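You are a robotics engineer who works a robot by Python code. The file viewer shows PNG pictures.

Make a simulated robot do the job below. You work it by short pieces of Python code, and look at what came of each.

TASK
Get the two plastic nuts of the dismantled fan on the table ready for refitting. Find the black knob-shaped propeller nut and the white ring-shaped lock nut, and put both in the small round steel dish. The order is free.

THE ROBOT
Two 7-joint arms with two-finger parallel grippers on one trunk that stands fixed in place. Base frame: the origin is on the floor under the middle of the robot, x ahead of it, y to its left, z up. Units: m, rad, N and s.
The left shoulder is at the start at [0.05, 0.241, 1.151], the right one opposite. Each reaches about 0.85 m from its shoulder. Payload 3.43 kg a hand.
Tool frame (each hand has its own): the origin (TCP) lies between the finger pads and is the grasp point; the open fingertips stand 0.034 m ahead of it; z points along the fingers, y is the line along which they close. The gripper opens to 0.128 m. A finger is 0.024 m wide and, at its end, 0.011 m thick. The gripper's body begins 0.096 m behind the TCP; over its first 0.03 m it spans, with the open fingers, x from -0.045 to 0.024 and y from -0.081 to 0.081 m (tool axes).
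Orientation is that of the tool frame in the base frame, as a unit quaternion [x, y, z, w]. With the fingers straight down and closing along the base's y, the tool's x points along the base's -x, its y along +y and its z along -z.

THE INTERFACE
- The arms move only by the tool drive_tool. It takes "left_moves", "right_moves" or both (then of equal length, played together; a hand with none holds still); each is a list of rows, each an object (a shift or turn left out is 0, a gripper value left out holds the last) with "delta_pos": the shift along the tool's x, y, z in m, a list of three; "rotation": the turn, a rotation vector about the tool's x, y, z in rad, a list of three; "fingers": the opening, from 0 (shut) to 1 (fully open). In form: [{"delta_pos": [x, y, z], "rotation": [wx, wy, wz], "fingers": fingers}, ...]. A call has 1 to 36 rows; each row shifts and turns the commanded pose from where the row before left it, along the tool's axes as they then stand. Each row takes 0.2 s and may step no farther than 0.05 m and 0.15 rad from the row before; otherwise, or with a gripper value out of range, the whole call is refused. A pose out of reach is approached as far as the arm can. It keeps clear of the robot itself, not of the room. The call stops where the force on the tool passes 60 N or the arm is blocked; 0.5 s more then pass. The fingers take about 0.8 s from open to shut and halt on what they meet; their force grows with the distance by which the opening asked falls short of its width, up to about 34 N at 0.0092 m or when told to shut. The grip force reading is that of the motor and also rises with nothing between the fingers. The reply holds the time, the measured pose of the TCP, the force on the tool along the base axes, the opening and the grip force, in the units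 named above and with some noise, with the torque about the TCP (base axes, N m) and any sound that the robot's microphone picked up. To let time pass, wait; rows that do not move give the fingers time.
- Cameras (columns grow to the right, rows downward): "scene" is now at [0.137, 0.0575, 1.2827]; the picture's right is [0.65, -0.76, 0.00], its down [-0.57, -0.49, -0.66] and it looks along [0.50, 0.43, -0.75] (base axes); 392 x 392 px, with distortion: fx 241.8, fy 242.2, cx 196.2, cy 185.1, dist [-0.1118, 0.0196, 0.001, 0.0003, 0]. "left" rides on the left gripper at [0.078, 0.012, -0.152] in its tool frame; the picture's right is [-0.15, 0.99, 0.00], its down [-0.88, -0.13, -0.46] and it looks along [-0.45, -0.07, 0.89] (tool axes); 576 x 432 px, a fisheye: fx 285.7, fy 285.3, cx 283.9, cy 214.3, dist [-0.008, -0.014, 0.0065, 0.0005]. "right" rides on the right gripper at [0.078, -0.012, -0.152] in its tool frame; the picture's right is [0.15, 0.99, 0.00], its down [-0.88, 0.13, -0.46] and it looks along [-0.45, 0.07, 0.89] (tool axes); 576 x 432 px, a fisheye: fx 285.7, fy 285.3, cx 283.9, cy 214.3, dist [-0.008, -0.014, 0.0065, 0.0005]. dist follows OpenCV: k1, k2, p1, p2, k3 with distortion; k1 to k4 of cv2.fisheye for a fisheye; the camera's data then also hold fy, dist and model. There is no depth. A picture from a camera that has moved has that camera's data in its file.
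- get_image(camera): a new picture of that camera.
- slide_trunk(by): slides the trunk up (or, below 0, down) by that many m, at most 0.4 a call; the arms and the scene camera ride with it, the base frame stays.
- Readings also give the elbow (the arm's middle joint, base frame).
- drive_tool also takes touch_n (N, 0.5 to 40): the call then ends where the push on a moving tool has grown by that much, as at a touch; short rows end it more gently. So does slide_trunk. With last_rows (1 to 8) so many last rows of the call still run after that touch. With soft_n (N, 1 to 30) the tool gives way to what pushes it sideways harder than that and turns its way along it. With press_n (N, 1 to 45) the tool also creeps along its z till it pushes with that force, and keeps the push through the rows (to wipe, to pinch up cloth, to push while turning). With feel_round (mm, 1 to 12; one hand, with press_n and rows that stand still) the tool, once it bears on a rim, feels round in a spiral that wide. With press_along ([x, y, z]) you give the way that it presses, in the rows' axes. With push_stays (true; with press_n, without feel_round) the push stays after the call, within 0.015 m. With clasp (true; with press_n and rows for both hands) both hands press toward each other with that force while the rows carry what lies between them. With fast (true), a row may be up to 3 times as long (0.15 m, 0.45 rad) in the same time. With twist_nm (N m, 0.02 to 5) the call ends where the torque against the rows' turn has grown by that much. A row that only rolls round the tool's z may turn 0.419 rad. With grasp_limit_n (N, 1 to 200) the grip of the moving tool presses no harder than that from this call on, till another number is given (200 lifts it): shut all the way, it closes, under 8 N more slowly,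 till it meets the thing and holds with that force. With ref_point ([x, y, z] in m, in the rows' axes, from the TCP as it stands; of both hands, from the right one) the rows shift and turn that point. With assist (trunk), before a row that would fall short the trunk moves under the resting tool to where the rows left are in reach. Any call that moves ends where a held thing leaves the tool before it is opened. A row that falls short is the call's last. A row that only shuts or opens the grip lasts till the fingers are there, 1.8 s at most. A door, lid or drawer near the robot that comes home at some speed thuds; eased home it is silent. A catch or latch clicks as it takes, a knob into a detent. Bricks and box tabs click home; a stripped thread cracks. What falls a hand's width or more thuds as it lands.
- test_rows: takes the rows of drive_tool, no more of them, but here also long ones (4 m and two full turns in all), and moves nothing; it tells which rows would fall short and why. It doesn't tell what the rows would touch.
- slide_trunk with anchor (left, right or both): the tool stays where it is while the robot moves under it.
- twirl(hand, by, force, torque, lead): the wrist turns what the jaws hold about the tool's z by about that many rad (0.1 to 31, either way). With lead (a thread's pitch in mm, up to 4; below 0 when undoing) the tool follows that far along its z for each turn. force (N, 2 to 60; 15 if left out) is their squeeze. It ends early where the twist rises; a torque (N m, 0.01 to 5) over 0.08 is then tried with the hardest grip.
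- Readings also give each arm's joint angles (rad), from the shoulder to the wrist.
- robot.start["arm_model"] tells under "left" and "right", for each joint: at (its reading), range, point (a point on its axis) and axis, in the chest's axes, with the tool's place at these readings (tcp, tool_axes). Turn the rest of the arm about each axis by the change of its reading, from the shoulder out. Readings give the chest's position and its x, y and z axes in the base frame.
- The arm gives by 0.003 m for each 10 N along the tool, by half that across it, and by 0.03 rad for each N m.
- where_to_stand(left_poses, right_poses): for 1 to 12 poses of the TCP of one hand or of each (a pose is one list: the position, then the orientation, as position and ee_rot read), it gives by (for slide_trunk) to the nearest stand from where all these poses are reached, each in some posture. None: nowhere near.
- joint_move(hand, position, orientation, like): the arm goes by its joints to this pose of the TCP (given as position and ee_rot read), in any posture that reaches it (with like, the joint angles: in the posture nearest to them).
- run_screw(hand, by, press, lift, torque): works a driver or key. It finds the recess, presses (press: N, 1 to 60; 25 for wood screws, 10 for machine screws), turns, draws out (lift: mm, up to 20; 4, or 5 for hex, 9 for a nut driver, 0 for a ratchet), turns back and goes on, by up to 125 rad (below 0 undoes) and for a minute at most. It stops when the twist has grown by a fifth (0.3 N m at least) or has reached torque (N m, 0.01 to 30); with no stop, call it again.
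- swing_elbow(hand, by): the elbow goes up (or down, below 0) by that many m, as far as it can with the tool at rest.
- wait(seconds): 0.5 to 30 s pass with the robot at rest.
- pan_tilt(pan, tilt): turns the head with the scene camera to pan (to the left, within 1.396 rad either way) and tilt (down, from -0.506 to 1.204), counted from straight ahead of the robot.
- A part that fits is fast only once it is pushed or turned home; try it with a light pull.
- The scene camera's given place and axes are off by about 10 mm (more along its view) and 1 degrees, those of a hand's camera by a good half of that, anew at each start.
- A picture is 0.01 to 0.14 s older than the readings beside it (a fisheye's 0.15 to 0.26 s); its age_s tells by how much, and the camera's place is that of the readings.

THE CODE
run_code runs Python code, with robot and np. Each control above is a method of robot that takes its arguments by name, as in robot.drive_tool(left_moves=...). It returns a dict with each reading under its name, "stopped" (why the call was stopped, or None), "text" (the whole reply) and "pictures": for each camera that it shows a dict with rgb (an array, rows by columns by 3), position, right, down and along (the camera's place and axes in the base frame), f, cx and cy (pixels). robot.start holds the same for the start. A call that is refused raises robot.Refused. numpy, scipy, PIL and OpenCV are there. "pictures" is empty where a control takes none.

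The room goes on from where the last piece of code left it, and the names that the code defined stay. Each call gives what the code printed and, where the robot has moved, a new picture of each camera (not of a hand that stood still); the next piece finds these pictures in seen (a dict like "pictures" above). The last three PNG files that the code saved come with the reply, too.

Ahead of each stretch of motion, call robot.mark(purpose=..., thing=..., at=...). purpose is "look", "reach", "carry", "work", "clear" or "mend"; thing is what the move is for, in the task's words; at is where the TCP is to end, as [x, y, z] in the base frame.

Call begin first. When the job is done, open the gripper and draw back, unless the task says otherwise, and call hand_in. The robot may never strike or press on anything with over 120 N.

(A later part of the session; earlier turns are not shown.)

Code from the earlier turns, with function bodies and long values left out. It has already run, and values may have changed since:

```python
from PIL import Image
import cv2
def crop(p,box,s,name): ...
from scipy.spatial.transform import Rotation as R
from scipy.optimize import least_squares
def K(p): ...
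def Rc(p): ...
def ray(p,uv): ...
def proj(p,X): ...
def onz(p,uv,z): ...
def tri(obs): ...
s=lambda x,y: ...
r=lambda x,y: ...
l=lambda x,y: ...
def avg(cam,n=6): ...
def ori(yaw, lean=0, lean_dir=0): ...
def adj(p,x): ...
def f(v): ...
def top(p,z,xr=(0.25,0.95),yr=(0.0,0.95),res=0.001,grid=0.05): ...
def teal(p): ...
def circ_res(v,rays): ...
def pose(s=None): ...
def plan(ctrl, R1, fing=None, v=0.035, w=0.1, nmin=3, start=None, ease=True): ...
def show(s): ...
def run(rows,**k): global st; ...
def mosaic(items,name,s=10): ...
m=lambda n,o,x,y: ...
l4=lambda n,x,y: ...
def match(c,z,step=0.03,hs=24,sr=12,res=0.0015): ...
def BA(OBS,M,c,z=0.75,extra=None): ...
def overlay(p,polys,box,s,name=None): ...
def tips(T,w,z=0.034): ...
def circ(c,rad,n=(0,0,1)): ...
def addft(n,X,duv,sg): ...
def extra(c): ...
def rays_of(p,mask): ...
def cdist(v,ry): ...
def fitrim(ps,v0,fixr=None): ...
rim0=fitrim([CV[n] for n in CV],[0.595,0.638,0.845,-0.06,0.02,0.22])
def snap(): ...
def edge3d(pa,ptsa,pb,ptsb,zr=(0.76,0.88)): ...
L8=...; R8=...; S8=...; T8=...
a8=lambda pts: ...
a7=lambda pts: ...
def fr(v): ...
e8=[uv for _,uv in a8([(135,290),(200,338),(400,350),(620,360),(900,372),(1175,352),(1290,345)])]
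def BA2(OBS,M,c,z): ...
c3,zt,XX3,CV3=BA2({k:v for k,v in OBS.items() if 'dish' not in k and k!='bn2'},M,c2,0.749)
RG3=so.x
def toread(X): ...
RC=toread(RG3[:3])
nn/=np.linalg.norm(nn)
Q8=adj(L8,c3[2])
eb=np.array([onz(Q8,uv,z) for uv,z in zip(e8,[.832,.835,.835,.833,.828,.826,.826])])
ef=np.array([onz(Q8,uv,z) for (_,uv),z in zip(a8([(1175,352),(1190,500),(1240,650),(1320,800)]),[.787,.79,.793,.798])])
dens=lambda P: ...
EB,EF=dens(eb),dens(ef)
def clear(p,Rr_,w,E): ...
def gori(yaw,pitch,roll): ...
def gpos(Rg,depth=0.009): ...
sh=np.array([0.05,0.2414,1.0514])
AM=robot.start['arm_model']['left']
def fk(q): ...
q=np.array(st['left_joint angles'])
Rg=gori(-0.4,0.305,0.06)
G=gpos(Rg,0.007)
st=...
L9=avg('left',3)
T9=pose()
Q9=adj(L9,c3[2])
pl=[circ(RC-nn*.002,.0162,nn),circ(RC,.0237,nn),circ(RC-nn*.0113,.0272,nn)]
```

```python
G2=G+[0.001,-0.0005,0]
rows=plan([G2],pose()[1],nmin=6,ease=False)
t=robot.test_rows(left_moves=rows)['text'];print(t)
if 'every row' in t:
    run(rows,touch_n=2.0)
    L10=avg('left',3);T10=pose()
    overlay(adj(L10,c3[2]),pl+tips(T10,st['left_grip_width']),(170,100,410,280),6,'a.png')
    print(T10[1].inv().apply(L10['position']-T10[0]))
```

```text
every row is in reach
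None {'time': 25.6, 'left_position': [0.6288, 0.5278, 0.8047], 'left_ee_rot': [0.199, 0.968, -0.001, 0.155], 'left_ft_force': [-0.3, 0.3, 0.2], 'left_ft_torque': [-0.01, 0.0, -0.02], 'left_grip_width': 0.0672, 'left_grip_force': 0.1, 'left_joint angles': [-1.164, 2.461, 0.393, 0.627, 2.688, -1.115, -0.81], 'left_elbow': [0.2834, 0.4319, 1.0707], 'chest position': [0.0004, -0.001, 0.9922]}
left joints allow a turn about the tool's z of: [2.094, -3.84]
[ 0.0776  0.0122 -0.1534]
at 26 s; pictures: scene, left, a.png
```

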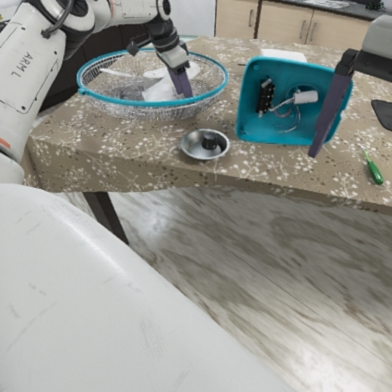

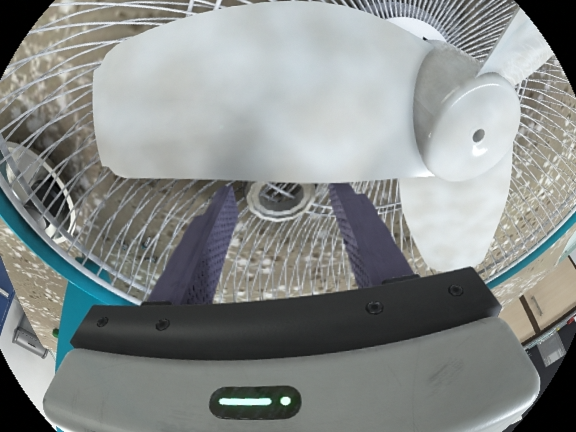

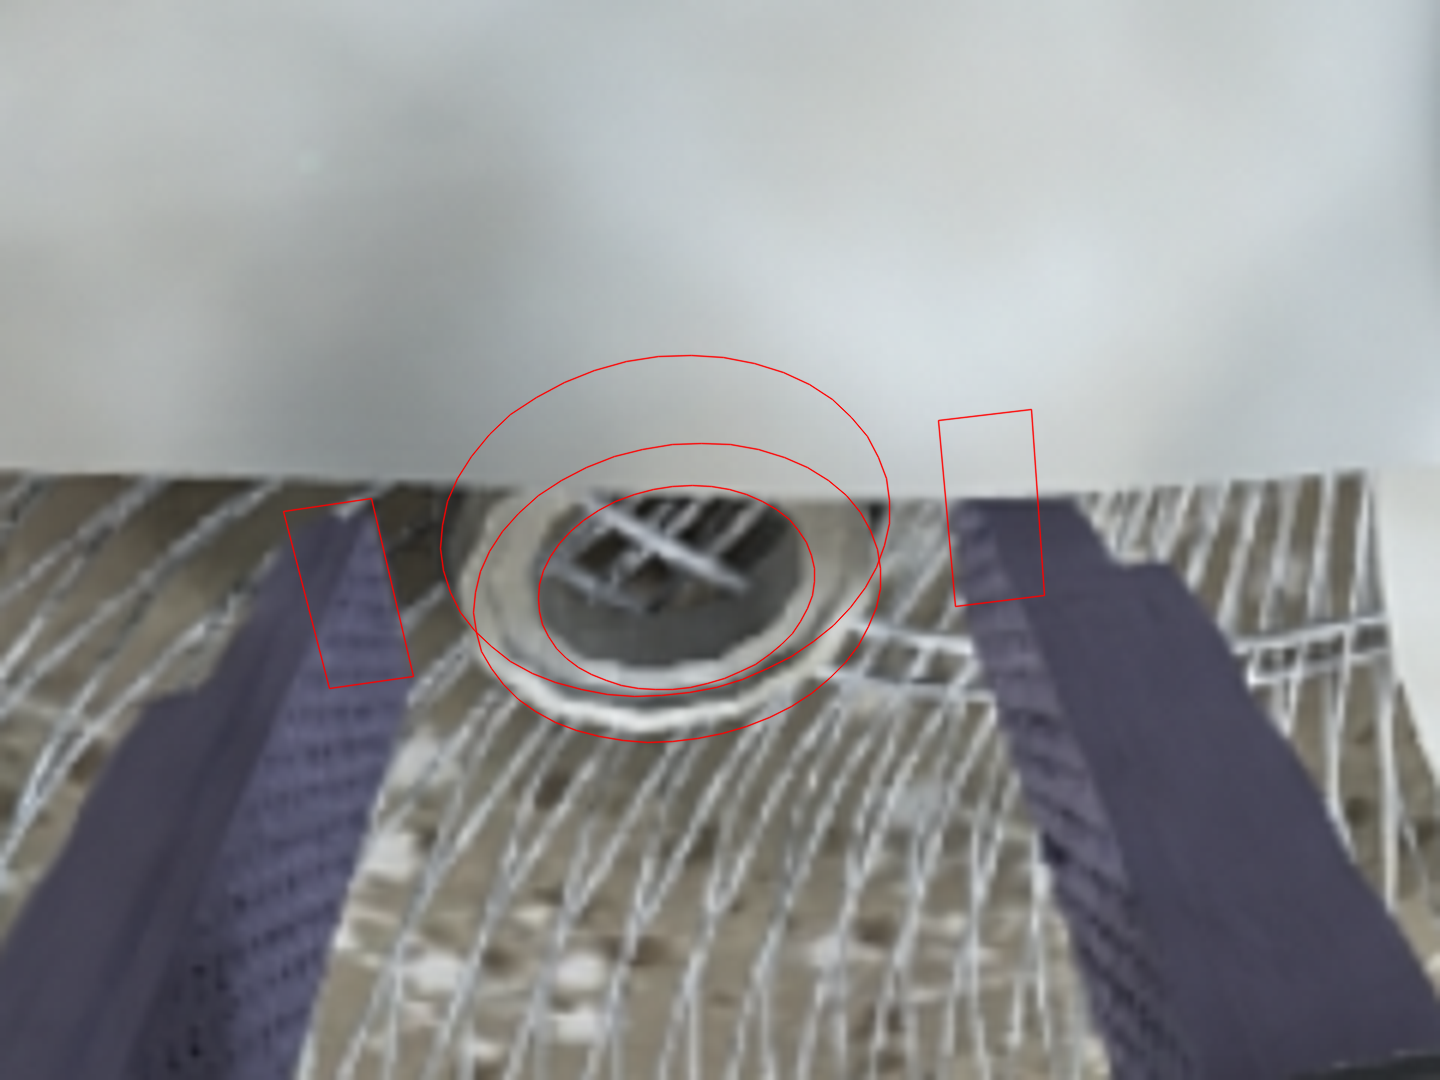

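```python
run([{'fingers':0.0}],grasp_limit_n=12)
L11=avg('left',3);T11=pose();S11=avg('scene',3);R11=avg('right',3)
overlay(adj(L11,c3[2]),pl+tips(T11,st['left_grip_width']),(170,100,410,280),6,'a.png')
# dish and knob, as they now stand
ry=np.array([np.r_[ray(CV3['L8'],(30+x/6-.5,90+y/6-.5))] for x,y in [(109,370),(150,230),(230,160),(330,138),(440,165),(150,530),(270,645),(420,687),(540,650),(605,580)]])
so=least_squares(lambda v:circ_res(np.r_[v,0.772,0,0,0.06],ry),[0.5,0.34]);print(so.x,so.fun.std())
D2=np.r_[so.x,0.751]
print('knob top',tri([(CV3['L8'],(30+408/6-.5,90+520/6-.5)),(adj(S8,c3[0]),(70+973/7-.5,40+800/7-.5)),(adj(R8,c3[1]),(420+193/5-.5,150+343/5-.5))]))
i1=overlay(adj(S11,c3[0]),[circ(D2,0.039),circ(D2+[0,0,0.021],0.06)],(165,105,245,185),8);i2=overlay(adj(R11,c3[1]),[circ(D2,0.039),circ(D2+[0,0,0.021],0.06)],(435,180,515,260),8)
Image.fromarray(np.hstack([i1,i2])).save('b.png')
```

```text
None {'time': 27.1, 'left_position': [0.6291, 0.5277, 0.8045], 'left_ee_rot': [0.198, 0.968, 0.002, 0.156], 'left_ft_force': [-0.4, -0.3, 0.7], 'left_ft_torque': [0.02, -0.01, -0.03], 'left_grip_width': 0.053, 'left_grip_force': 9.6, 'left_joint angles': [-1.164, 2.461, 0.394, 0.628, 2.686, -1.114, -0.808], 'left_elbow': [0.2834, 0.4319, 1.0707], 'chest position': [0.0005, -0.001, 0.9922]}
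left joints allow a turn about the tool's z of: [2.094, -3.84]
[0.5055 0.3404] 0.000426960692814903
knob top (array([0.525 , 0.3422, 0.7817]), [array([0.5, 0.7]), array([ 0. , -0.1]), array([ 0.2, -0.6])])
at 27 s; pictures: scene, left, a.png, b.png
```

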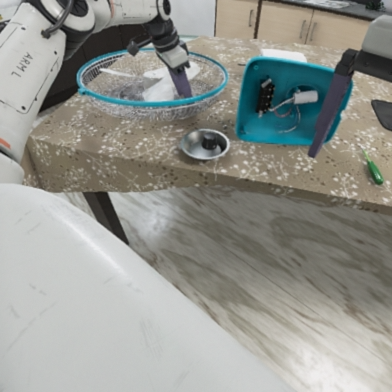

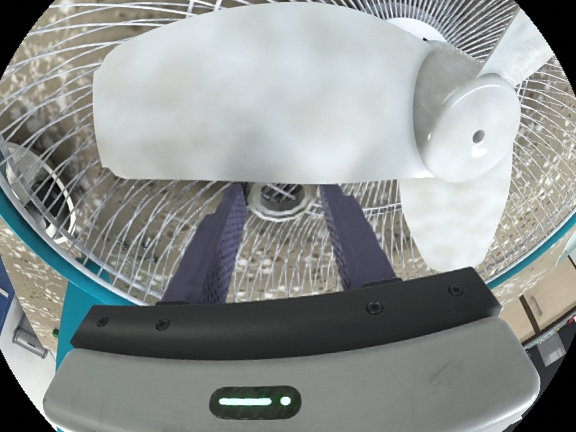

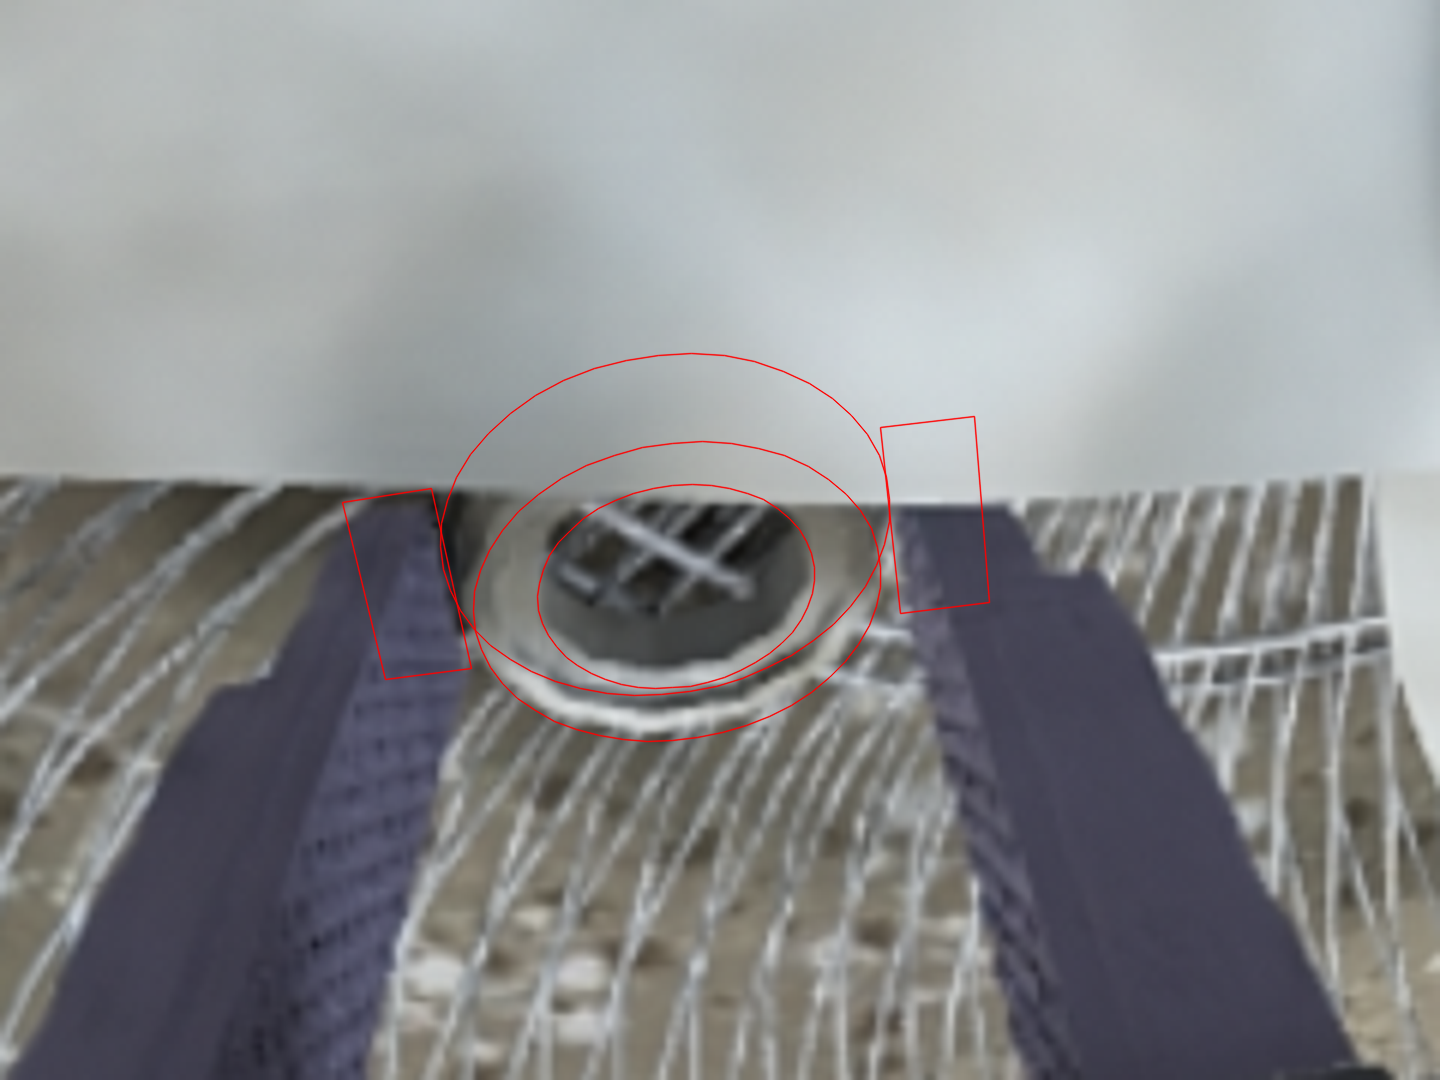

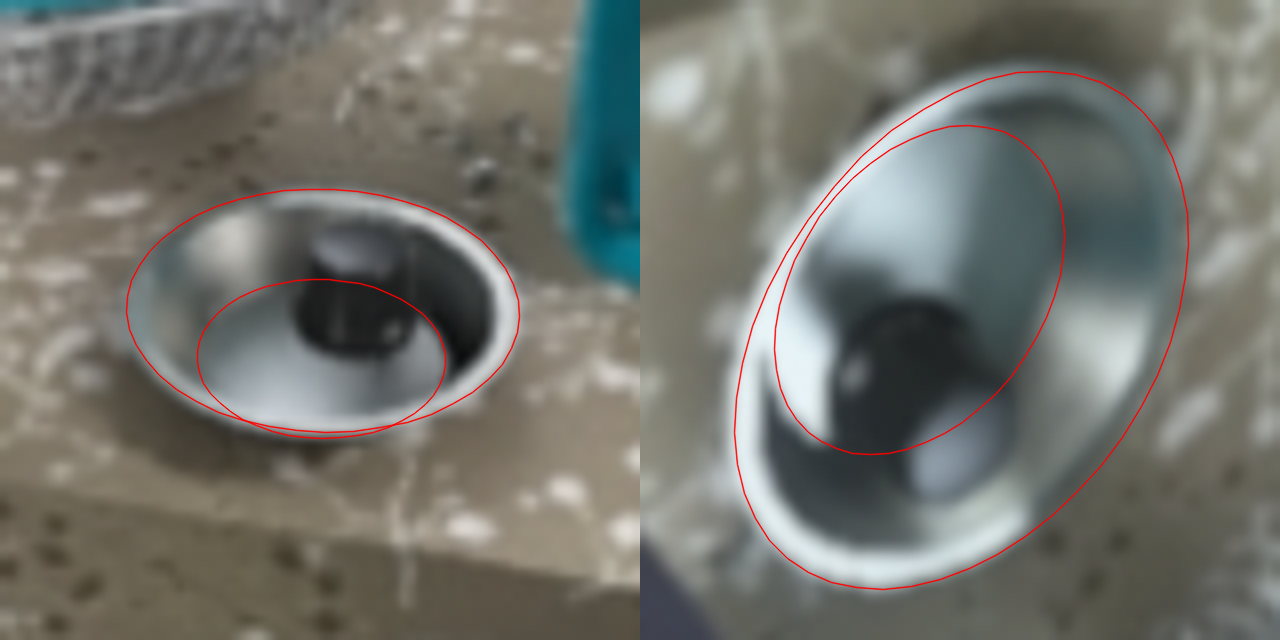

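```python
p0,R0_=pose()
rows=plan([p0+[-0.002,-0.002,0.03],p0+[-0.006,-0.008,0.055]],R0_,v=0.016)
t=robot.test_rows(left_moves=rows)['text'];print(t)
robot.mark(purpose='carry',thing='white ring-shaped lock nut',at=[0.479,0.340,0.806])
if 'every row' in t:
    run(rows)
    L12=avg('left',3);T12=pose();S12=avg('scene',3);R12=avg('right',3)
    inhand=[T11[1].inv().apply(P-[0,0,0.002]-T11[0]) for P in pl]
    now=[T12[0]+T12[1].apply(P) for P in inhand]
    overlay(adj(L12,c3[2]),now+tips(T12,st['left_grip_width']),(170,100,410,280),6,'a.png')
    i1=overlay(adj(S12,c3[0]),[],(150,40,230,120),8);i2=overlay(adj(R12,c3[1]),[],(490,270,570,350),8)
    Image.fromarray(np.hstack([i1,i2])).save('b.png')
```

```text
every row is in reach
stopped in row 5 (left hand): the held thing left the tool; the commanded pose is now the measured one {'time': 28.8, 'left_position': [0.6219, 0.5197, 0.8586], 'left_ee_rot': [0.197, 0.968, 0.0, 0.154], 'left_ft_force': [0.3, 0.4, 0.0], 'left_ft_torque': [0.03, -0.05, 0.02], 'left_grip_width': 0.0482, 'left_grip_force': 0.0, 'left_joint angles': [-1.07, 2.405, 0.593, 0.682, 2.424, -1.225, -0.698], 'left_elbow': [0.267, 0.4413, 1.091], 'chest position': [0.0005, -0.001, 0.9926]}
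left joints allow a turn about the tool's z of: [2.269, -3.84]
stopped in row 5 (left hand): the held thing left the tool; the commanded pose is now the measured one
at 31 s; pictures: scene, left, a.png, b.png
```

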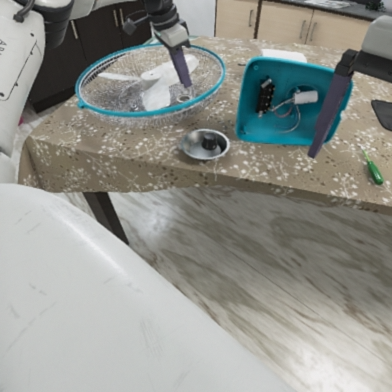

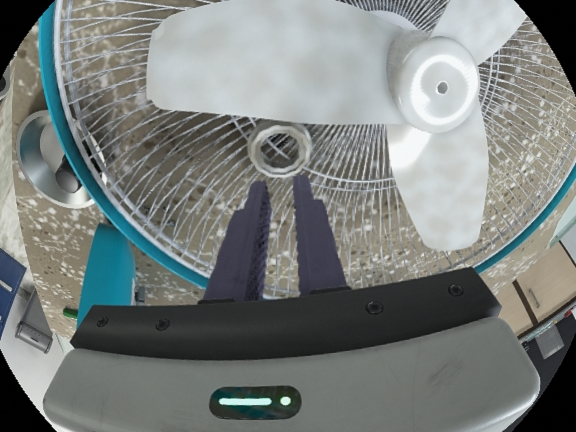

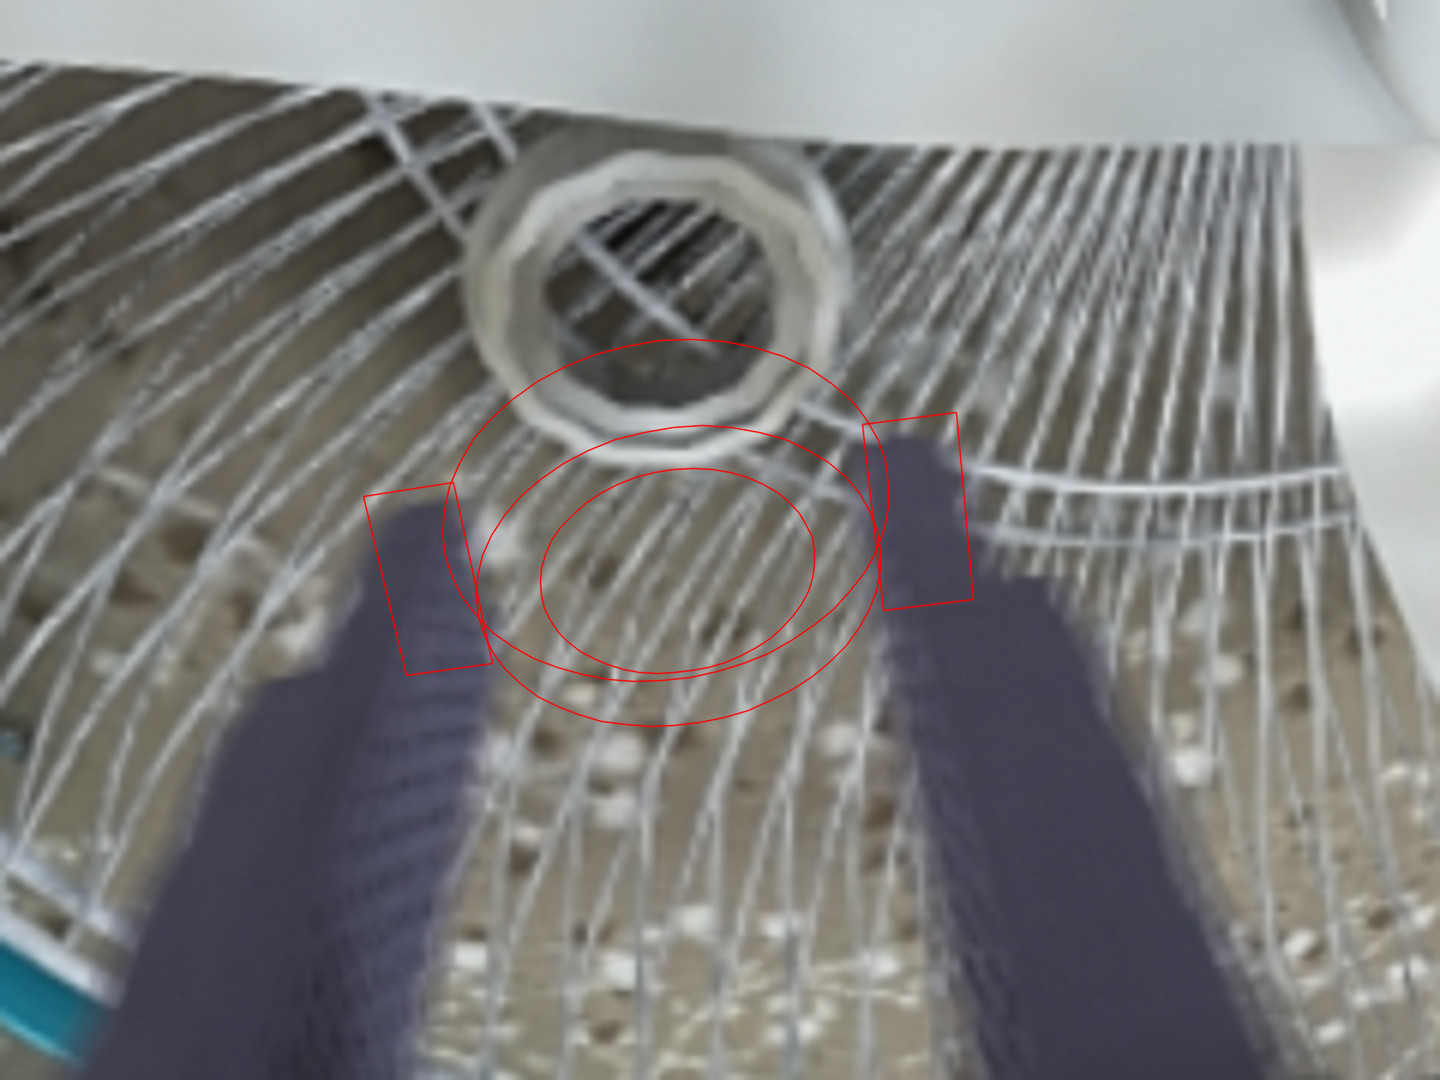

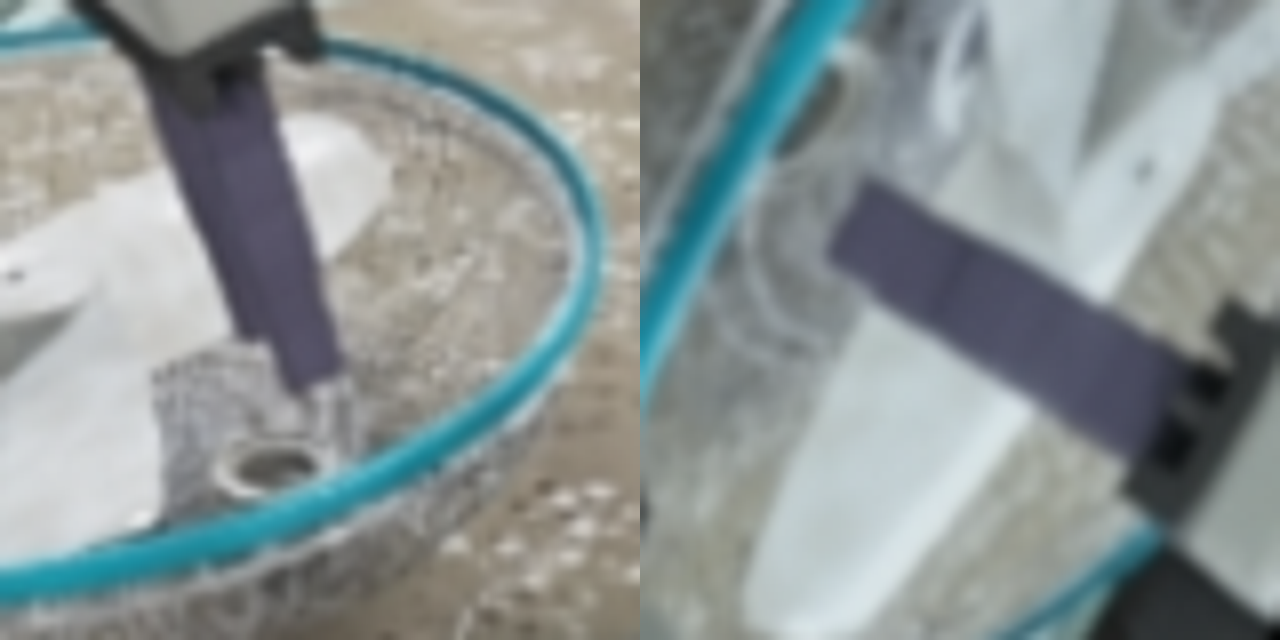

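```python
st=robot.wait(seconds=1.0);show(st)
L13=avg('left',4);T13=pose();S13=avg('scene',4);R13=avg('right',4)
Q13,QS,QR=adj(L13,c3[2]),adj(S13,c3[0]),adj(R13,c3[1])
print('rim0',rim0);print('rim',fitrim([QS,QR,Q13],rim0,0.2226))
print('hub',XX3['hub'],tri([(Q13,(441,88)),(QS,(150+14/8-.5,40+275/8-.5)),(QR,(490+(1145-640)/8-.5,270+170/8-.5))]))
crop(L13,(235,110,330,195),12,'a.png')
i1=overlay(QS,[],(165,80,205,115),16);i2=overlay(QR,[],(490,268,530,303),16)
Image.fromarray(np.hstack([i1,i2])).save('b.png')
crop(S13,(65,25,245,170),7,'c.png')
```

```text
None {'time': 32.4, 'left_position': [0.6218, 0.5196, 0.8585], 'left_ee_rot': [0.197, 0.968, 0.0, 0.154], 'left_ft_force': [-0.7, -0.1, -0.2], 'left_ft_torque': [-0.01, 0.01, 0.0], 'left_grip_width': 0.0001, 'left_grip_force': 0.1, 'left_joint angles': [-1.07, 2.405, 0.593, 0.682, 2.424, -1.225, -0.698], 'left_elbow': [0.266, 0.4406, 1.0921], 'chest position': [0.0005, -0.001, 0.9926]}
rim0 [ 0.5973  0.6395  0.8442 -0.066   0.0311  0.2226]
rim [ 0.5974  0.6303  0.8446 -0.0861 -0.0046  0.2226]
hub [0.6152 0.6557 0.824 ] (array([0.6152, 0.6511, 0.8243]), [array([-0.3, -2.4]), array([ 0.3, -0. ]), array([0. , 0.4])])
at 32 s; pictures: scene, left, a.png, b.png, c.png
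```

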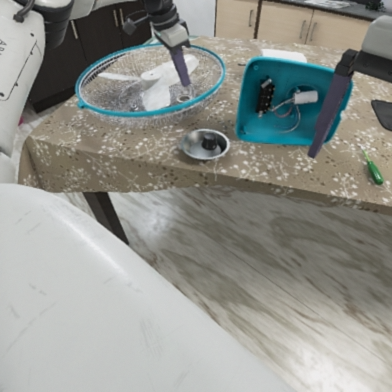

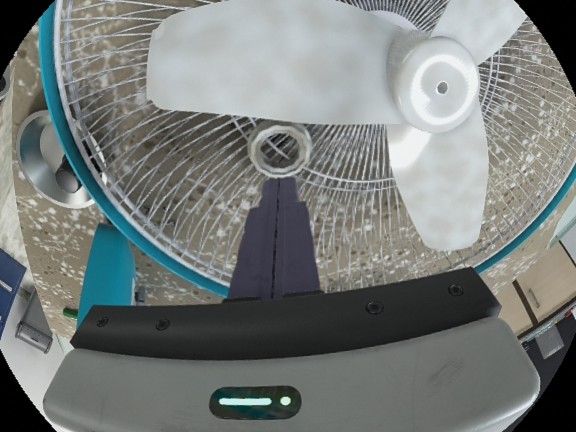

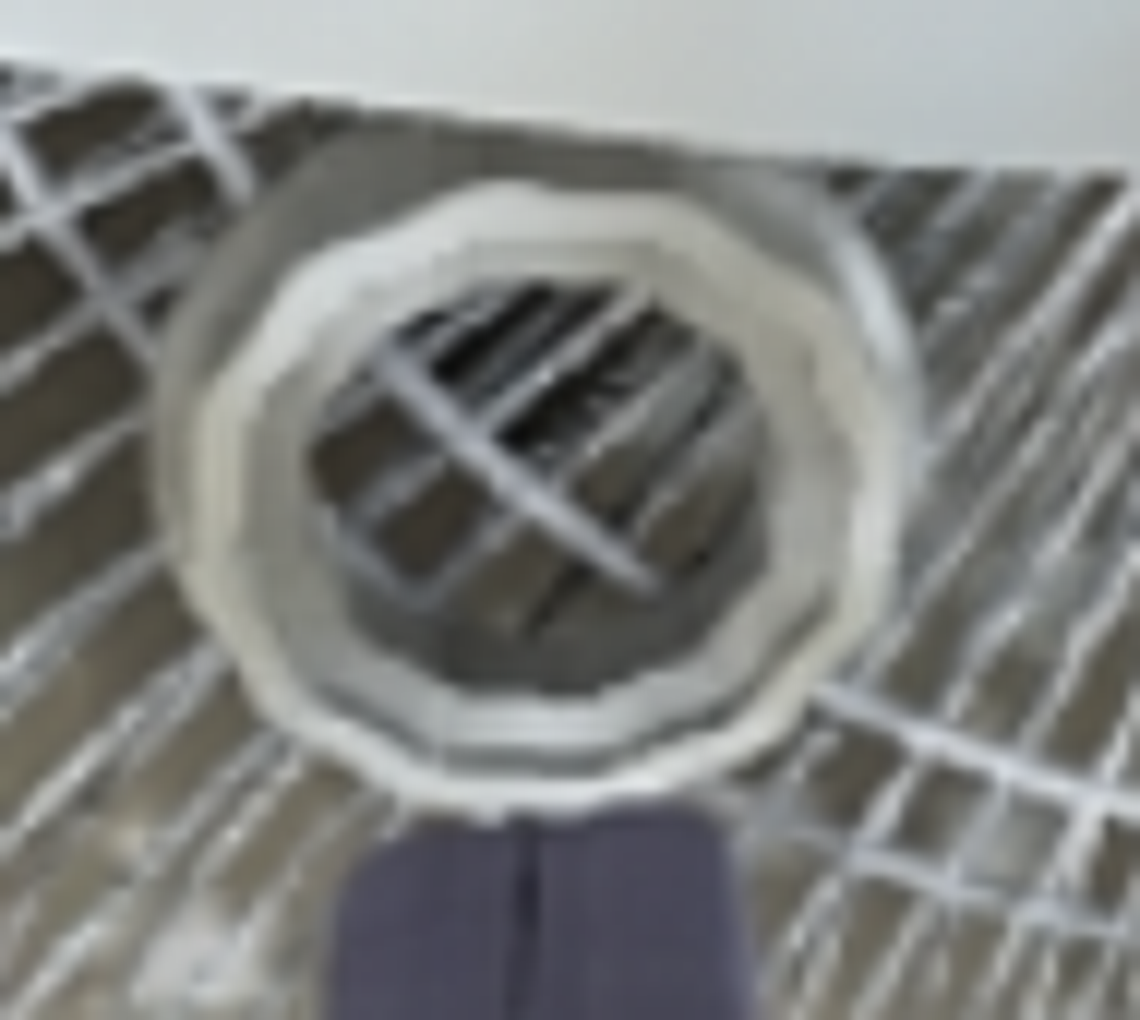

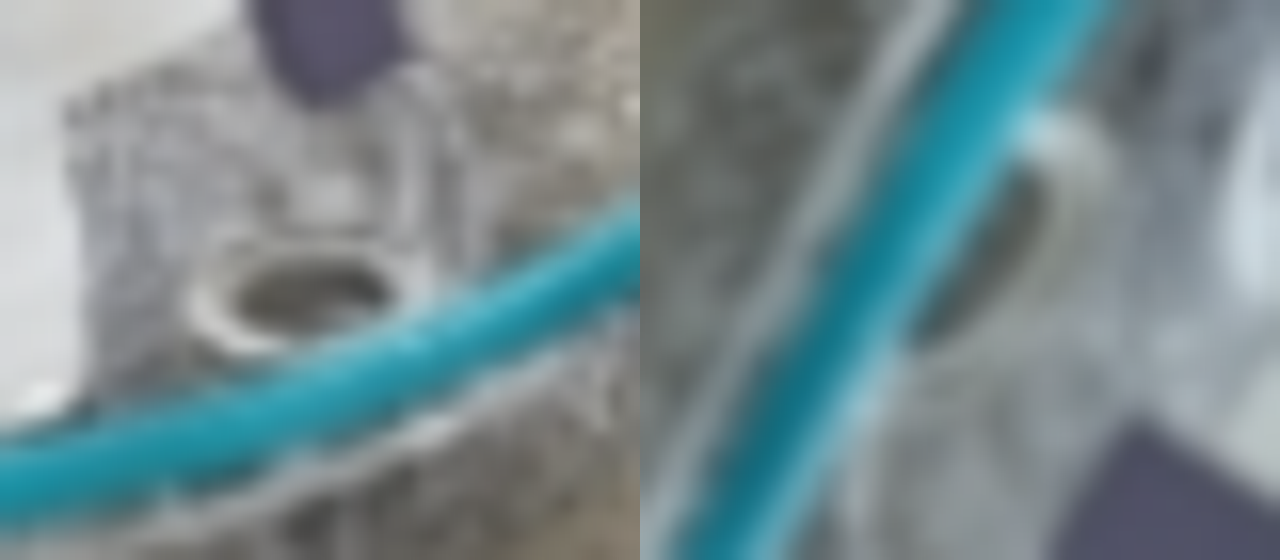

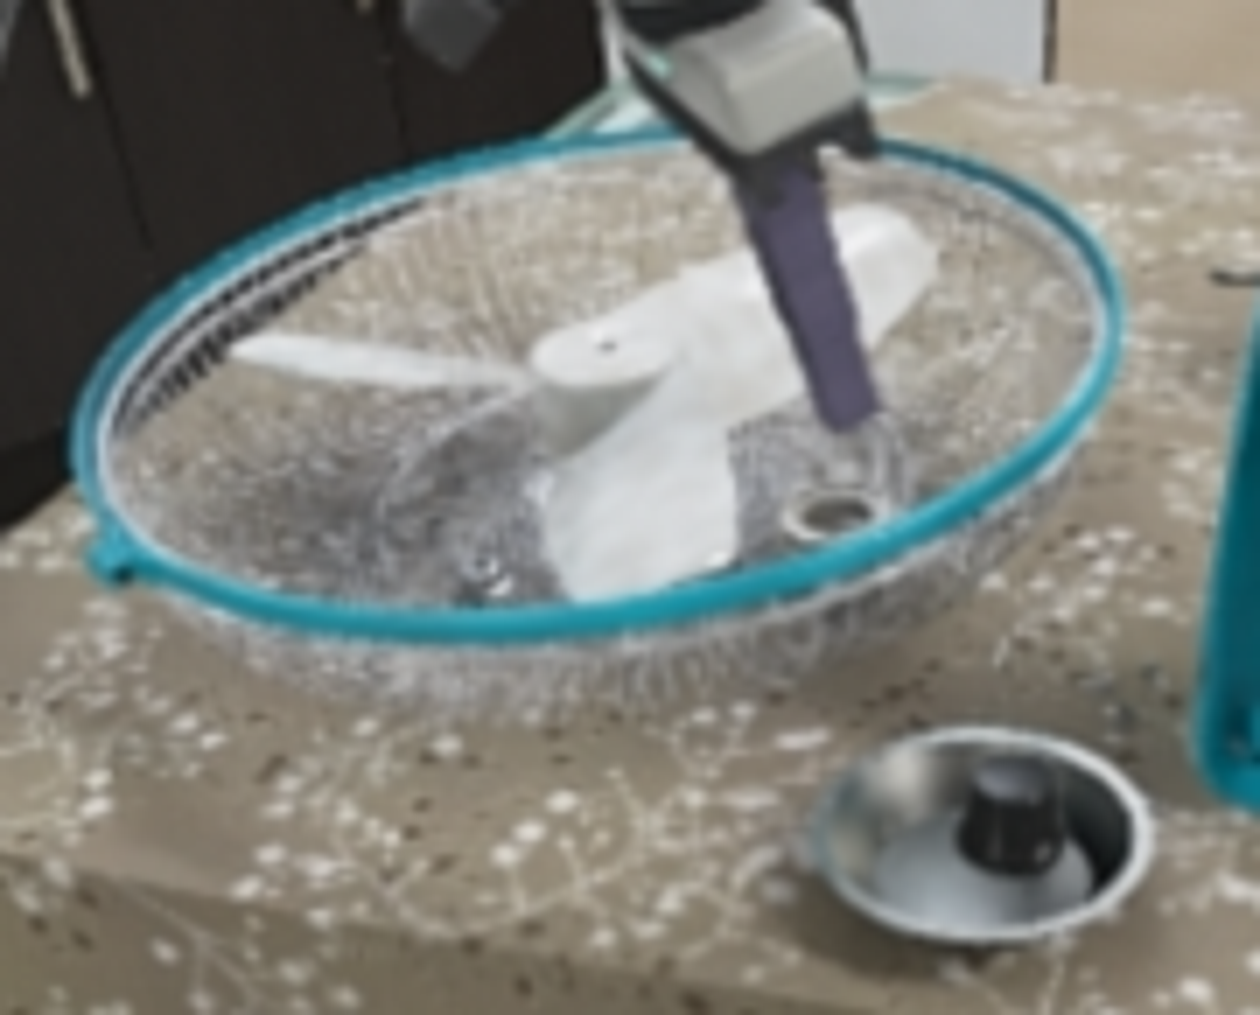

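```python
a13=lambda pts:[(Q13,(235+x/12-.5,110+y/12-.5)) for x,y in pts]
inn2=a13([(305,470),(370,345),(470,285),(630,282),(735,345),(768,450),(765,560),(700,650),(590,695),(450,695),(345,620)])
out2=a13([(195,470),(250,340),(370,235),(500,182),(670,195),(790,270),(880,380),(902,500),(870,630),(780,735),(620,805),(420,805),(280,735),(200,610)])
fl2=a13([(150,450),(175,310),(240,205),(330,135),(820,190),(890,290),(925,410)])
RY=[np.array([np.r_[ray(p,uv)] for p,uv in o]) for o in (inn2,out2,fl2)]
uS=np.array([165+313/16-.5,80+297/16-.5])
def f2(v):
    w=np.r_[v,RG3[5:]];n=np.array([v[3],v[4],1])
    return np.r_[fr(w)/0.0006,(proj(QS,v[:3]-n*.002)[0]-uS)/0.7,(v[3]+0.10)/0.03,(v[4]+0.025)/0.03]
so=least_squares(f2,[0.638,0.523,0.783,-0.09,-0.02]);print(so.x,so.fun[-4:],so.fun[:-4].std())
so1=least_squares(lambda v:f2(v)[:-4],so.x);print('hand camera alone',so1.x)
RC2=so.x[:3];n2=np.array([*so.x[3:],1]);n2/=np.linalg.norm(n2)
def flat(p,c,n,h=0.05,res=0.00015):
    a=np.cross([0,1,0],n);a/=np.linalg.norm(a);b=np.cross(n,a);t=np.arange(h,-h,-res);Y,X=np.meshgrid(t,t)
    uv=proj(p,c+X.reshape(-1,1)*a+Y.reshape(-1,1)*b).reshape(*X.shape,2).astype(np.float32)
    return cv2.remap(p['rgb'],uv[...,0],uv[...,1],cv2.INTER_CUBIC)
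Image.fromarray(np.vstack([np.hstack([flat(Q8,RC,nn),flat(Q9,RC+[0.001,0,0],nn)]),np.hstack([flat(adj(L11,c3[2]),RC-[0,0,0.003],nn),flat(Q13,RC2,n2)])])).save('a.png')
print('rim at grasp',fitrim([adj(S11,c3[0]),adj(R11,c3[1]),adj(L11,c3[2])],[0.613,0.638,0.843,0.05,0.0,0.2226],0.2226))
```

```text
[ 0.6268  0.5238  0.7864 -0.1183  0.0229] [-0.2795 -2.6804 -0.6103  1.5973] 0.6842761512740708
hand camera alone [ 0.6264  0.5241  0.7873 -0.112   0.0492]
rim at grasp [ 0.6085  0.6281  0.8452  0.0631 -0.0228  0.2226]
at 32 s; pictures: a.png
```

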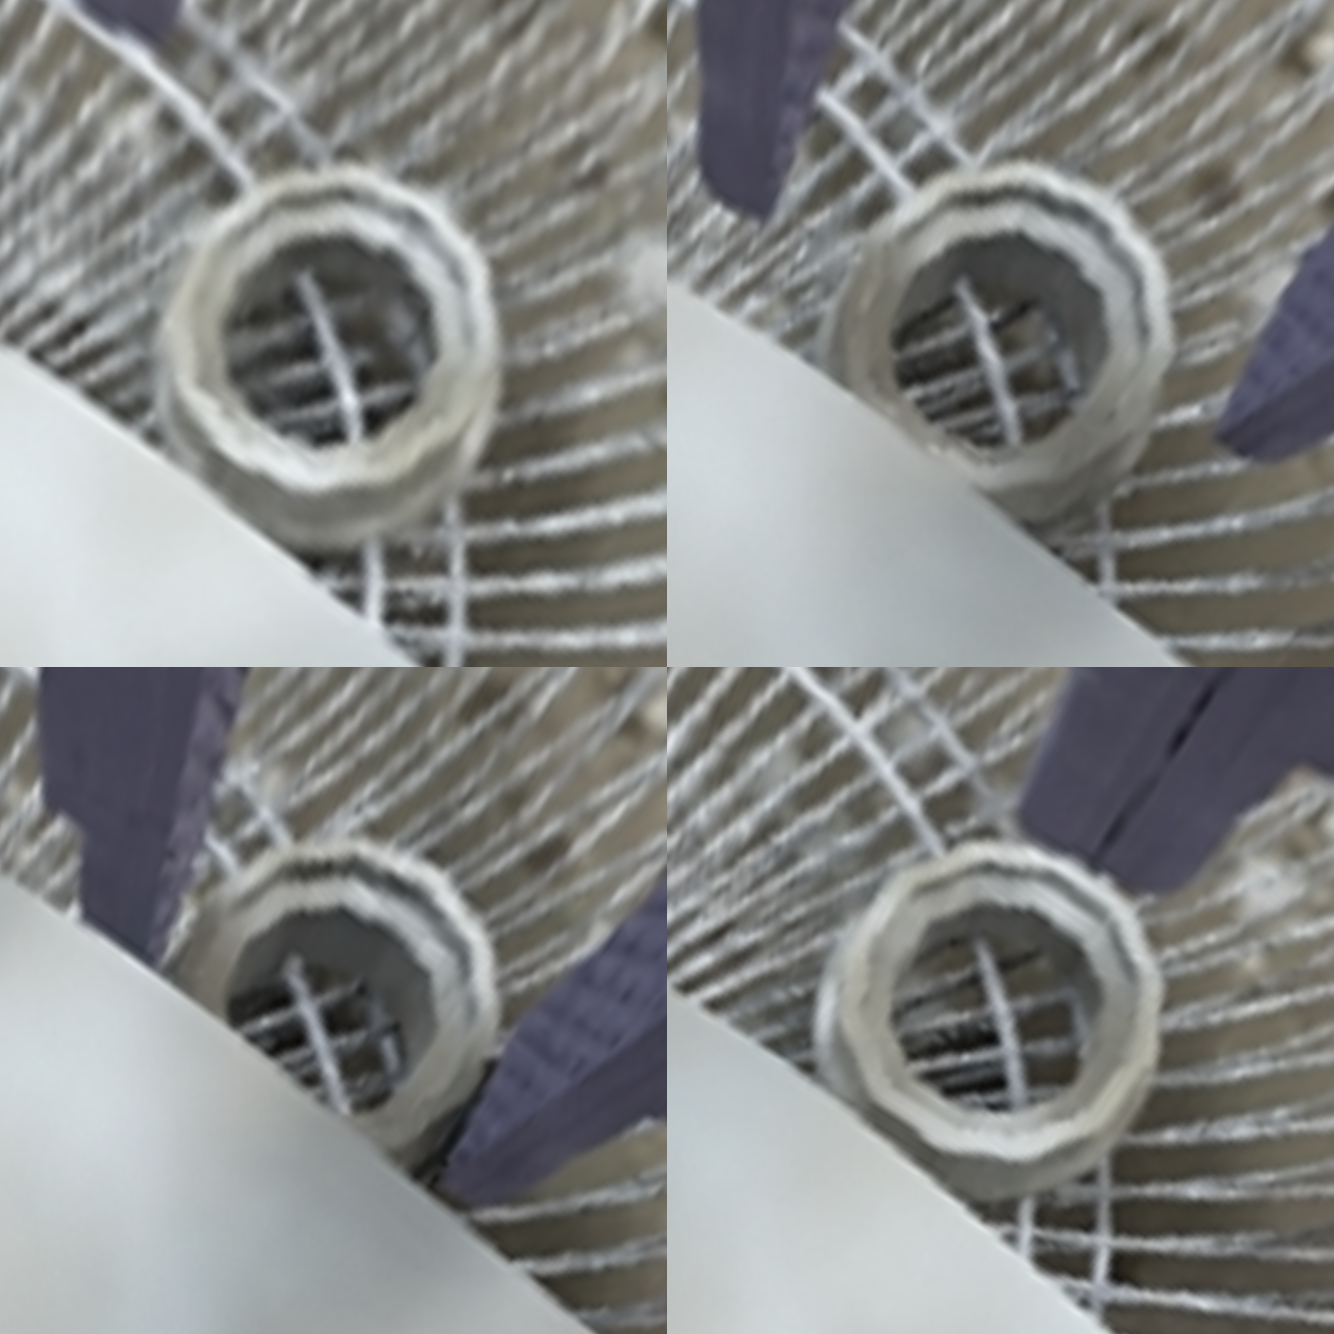

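```python
o_,d_=ray(Q13,proj(Q13,RC2)[0]);rowsim=[]
for dl in (0,0.0045,0.009):
    c_=RC2+d_*dl;k_=1+dl/np.linalg.norm(RC2-o_);print(dl,c_,k_)
    pl2=[circ(c_-n2*.002,.0162*k_,n2),circ(c_,.0237*k_,n2)]+tips(T13,0.0001)
    rowsim.append(np.hstack([overlay(QS,pl2,(168,80,203,108),16),overlay(QR,pl2,(495,272,535,300),16)]))
Image.fromarray(np.vstack(rowsim)).save('a.png')
i1=overlay(adj(S8,c3[0]),pl[:2]+tips(T8,0.0672),(165,88,205,120),16);i2=overlay(adj(R8,c3[1]),pl[:2]+tips(T8,0.0672),(482,258,527,290),16)
Image.fromarray(np.hstack([i1,i2])).save('b.png')
```

```text
0 [0.6268 0.5238 0.7864] 1.0
0.0045 [0.629  0.5229 0.7825] 1.0194377551183536
0.009 [0.6312 0.522  0.7787] 1.0388755102367069
at 32 s; pictures: a.png, b.png
```

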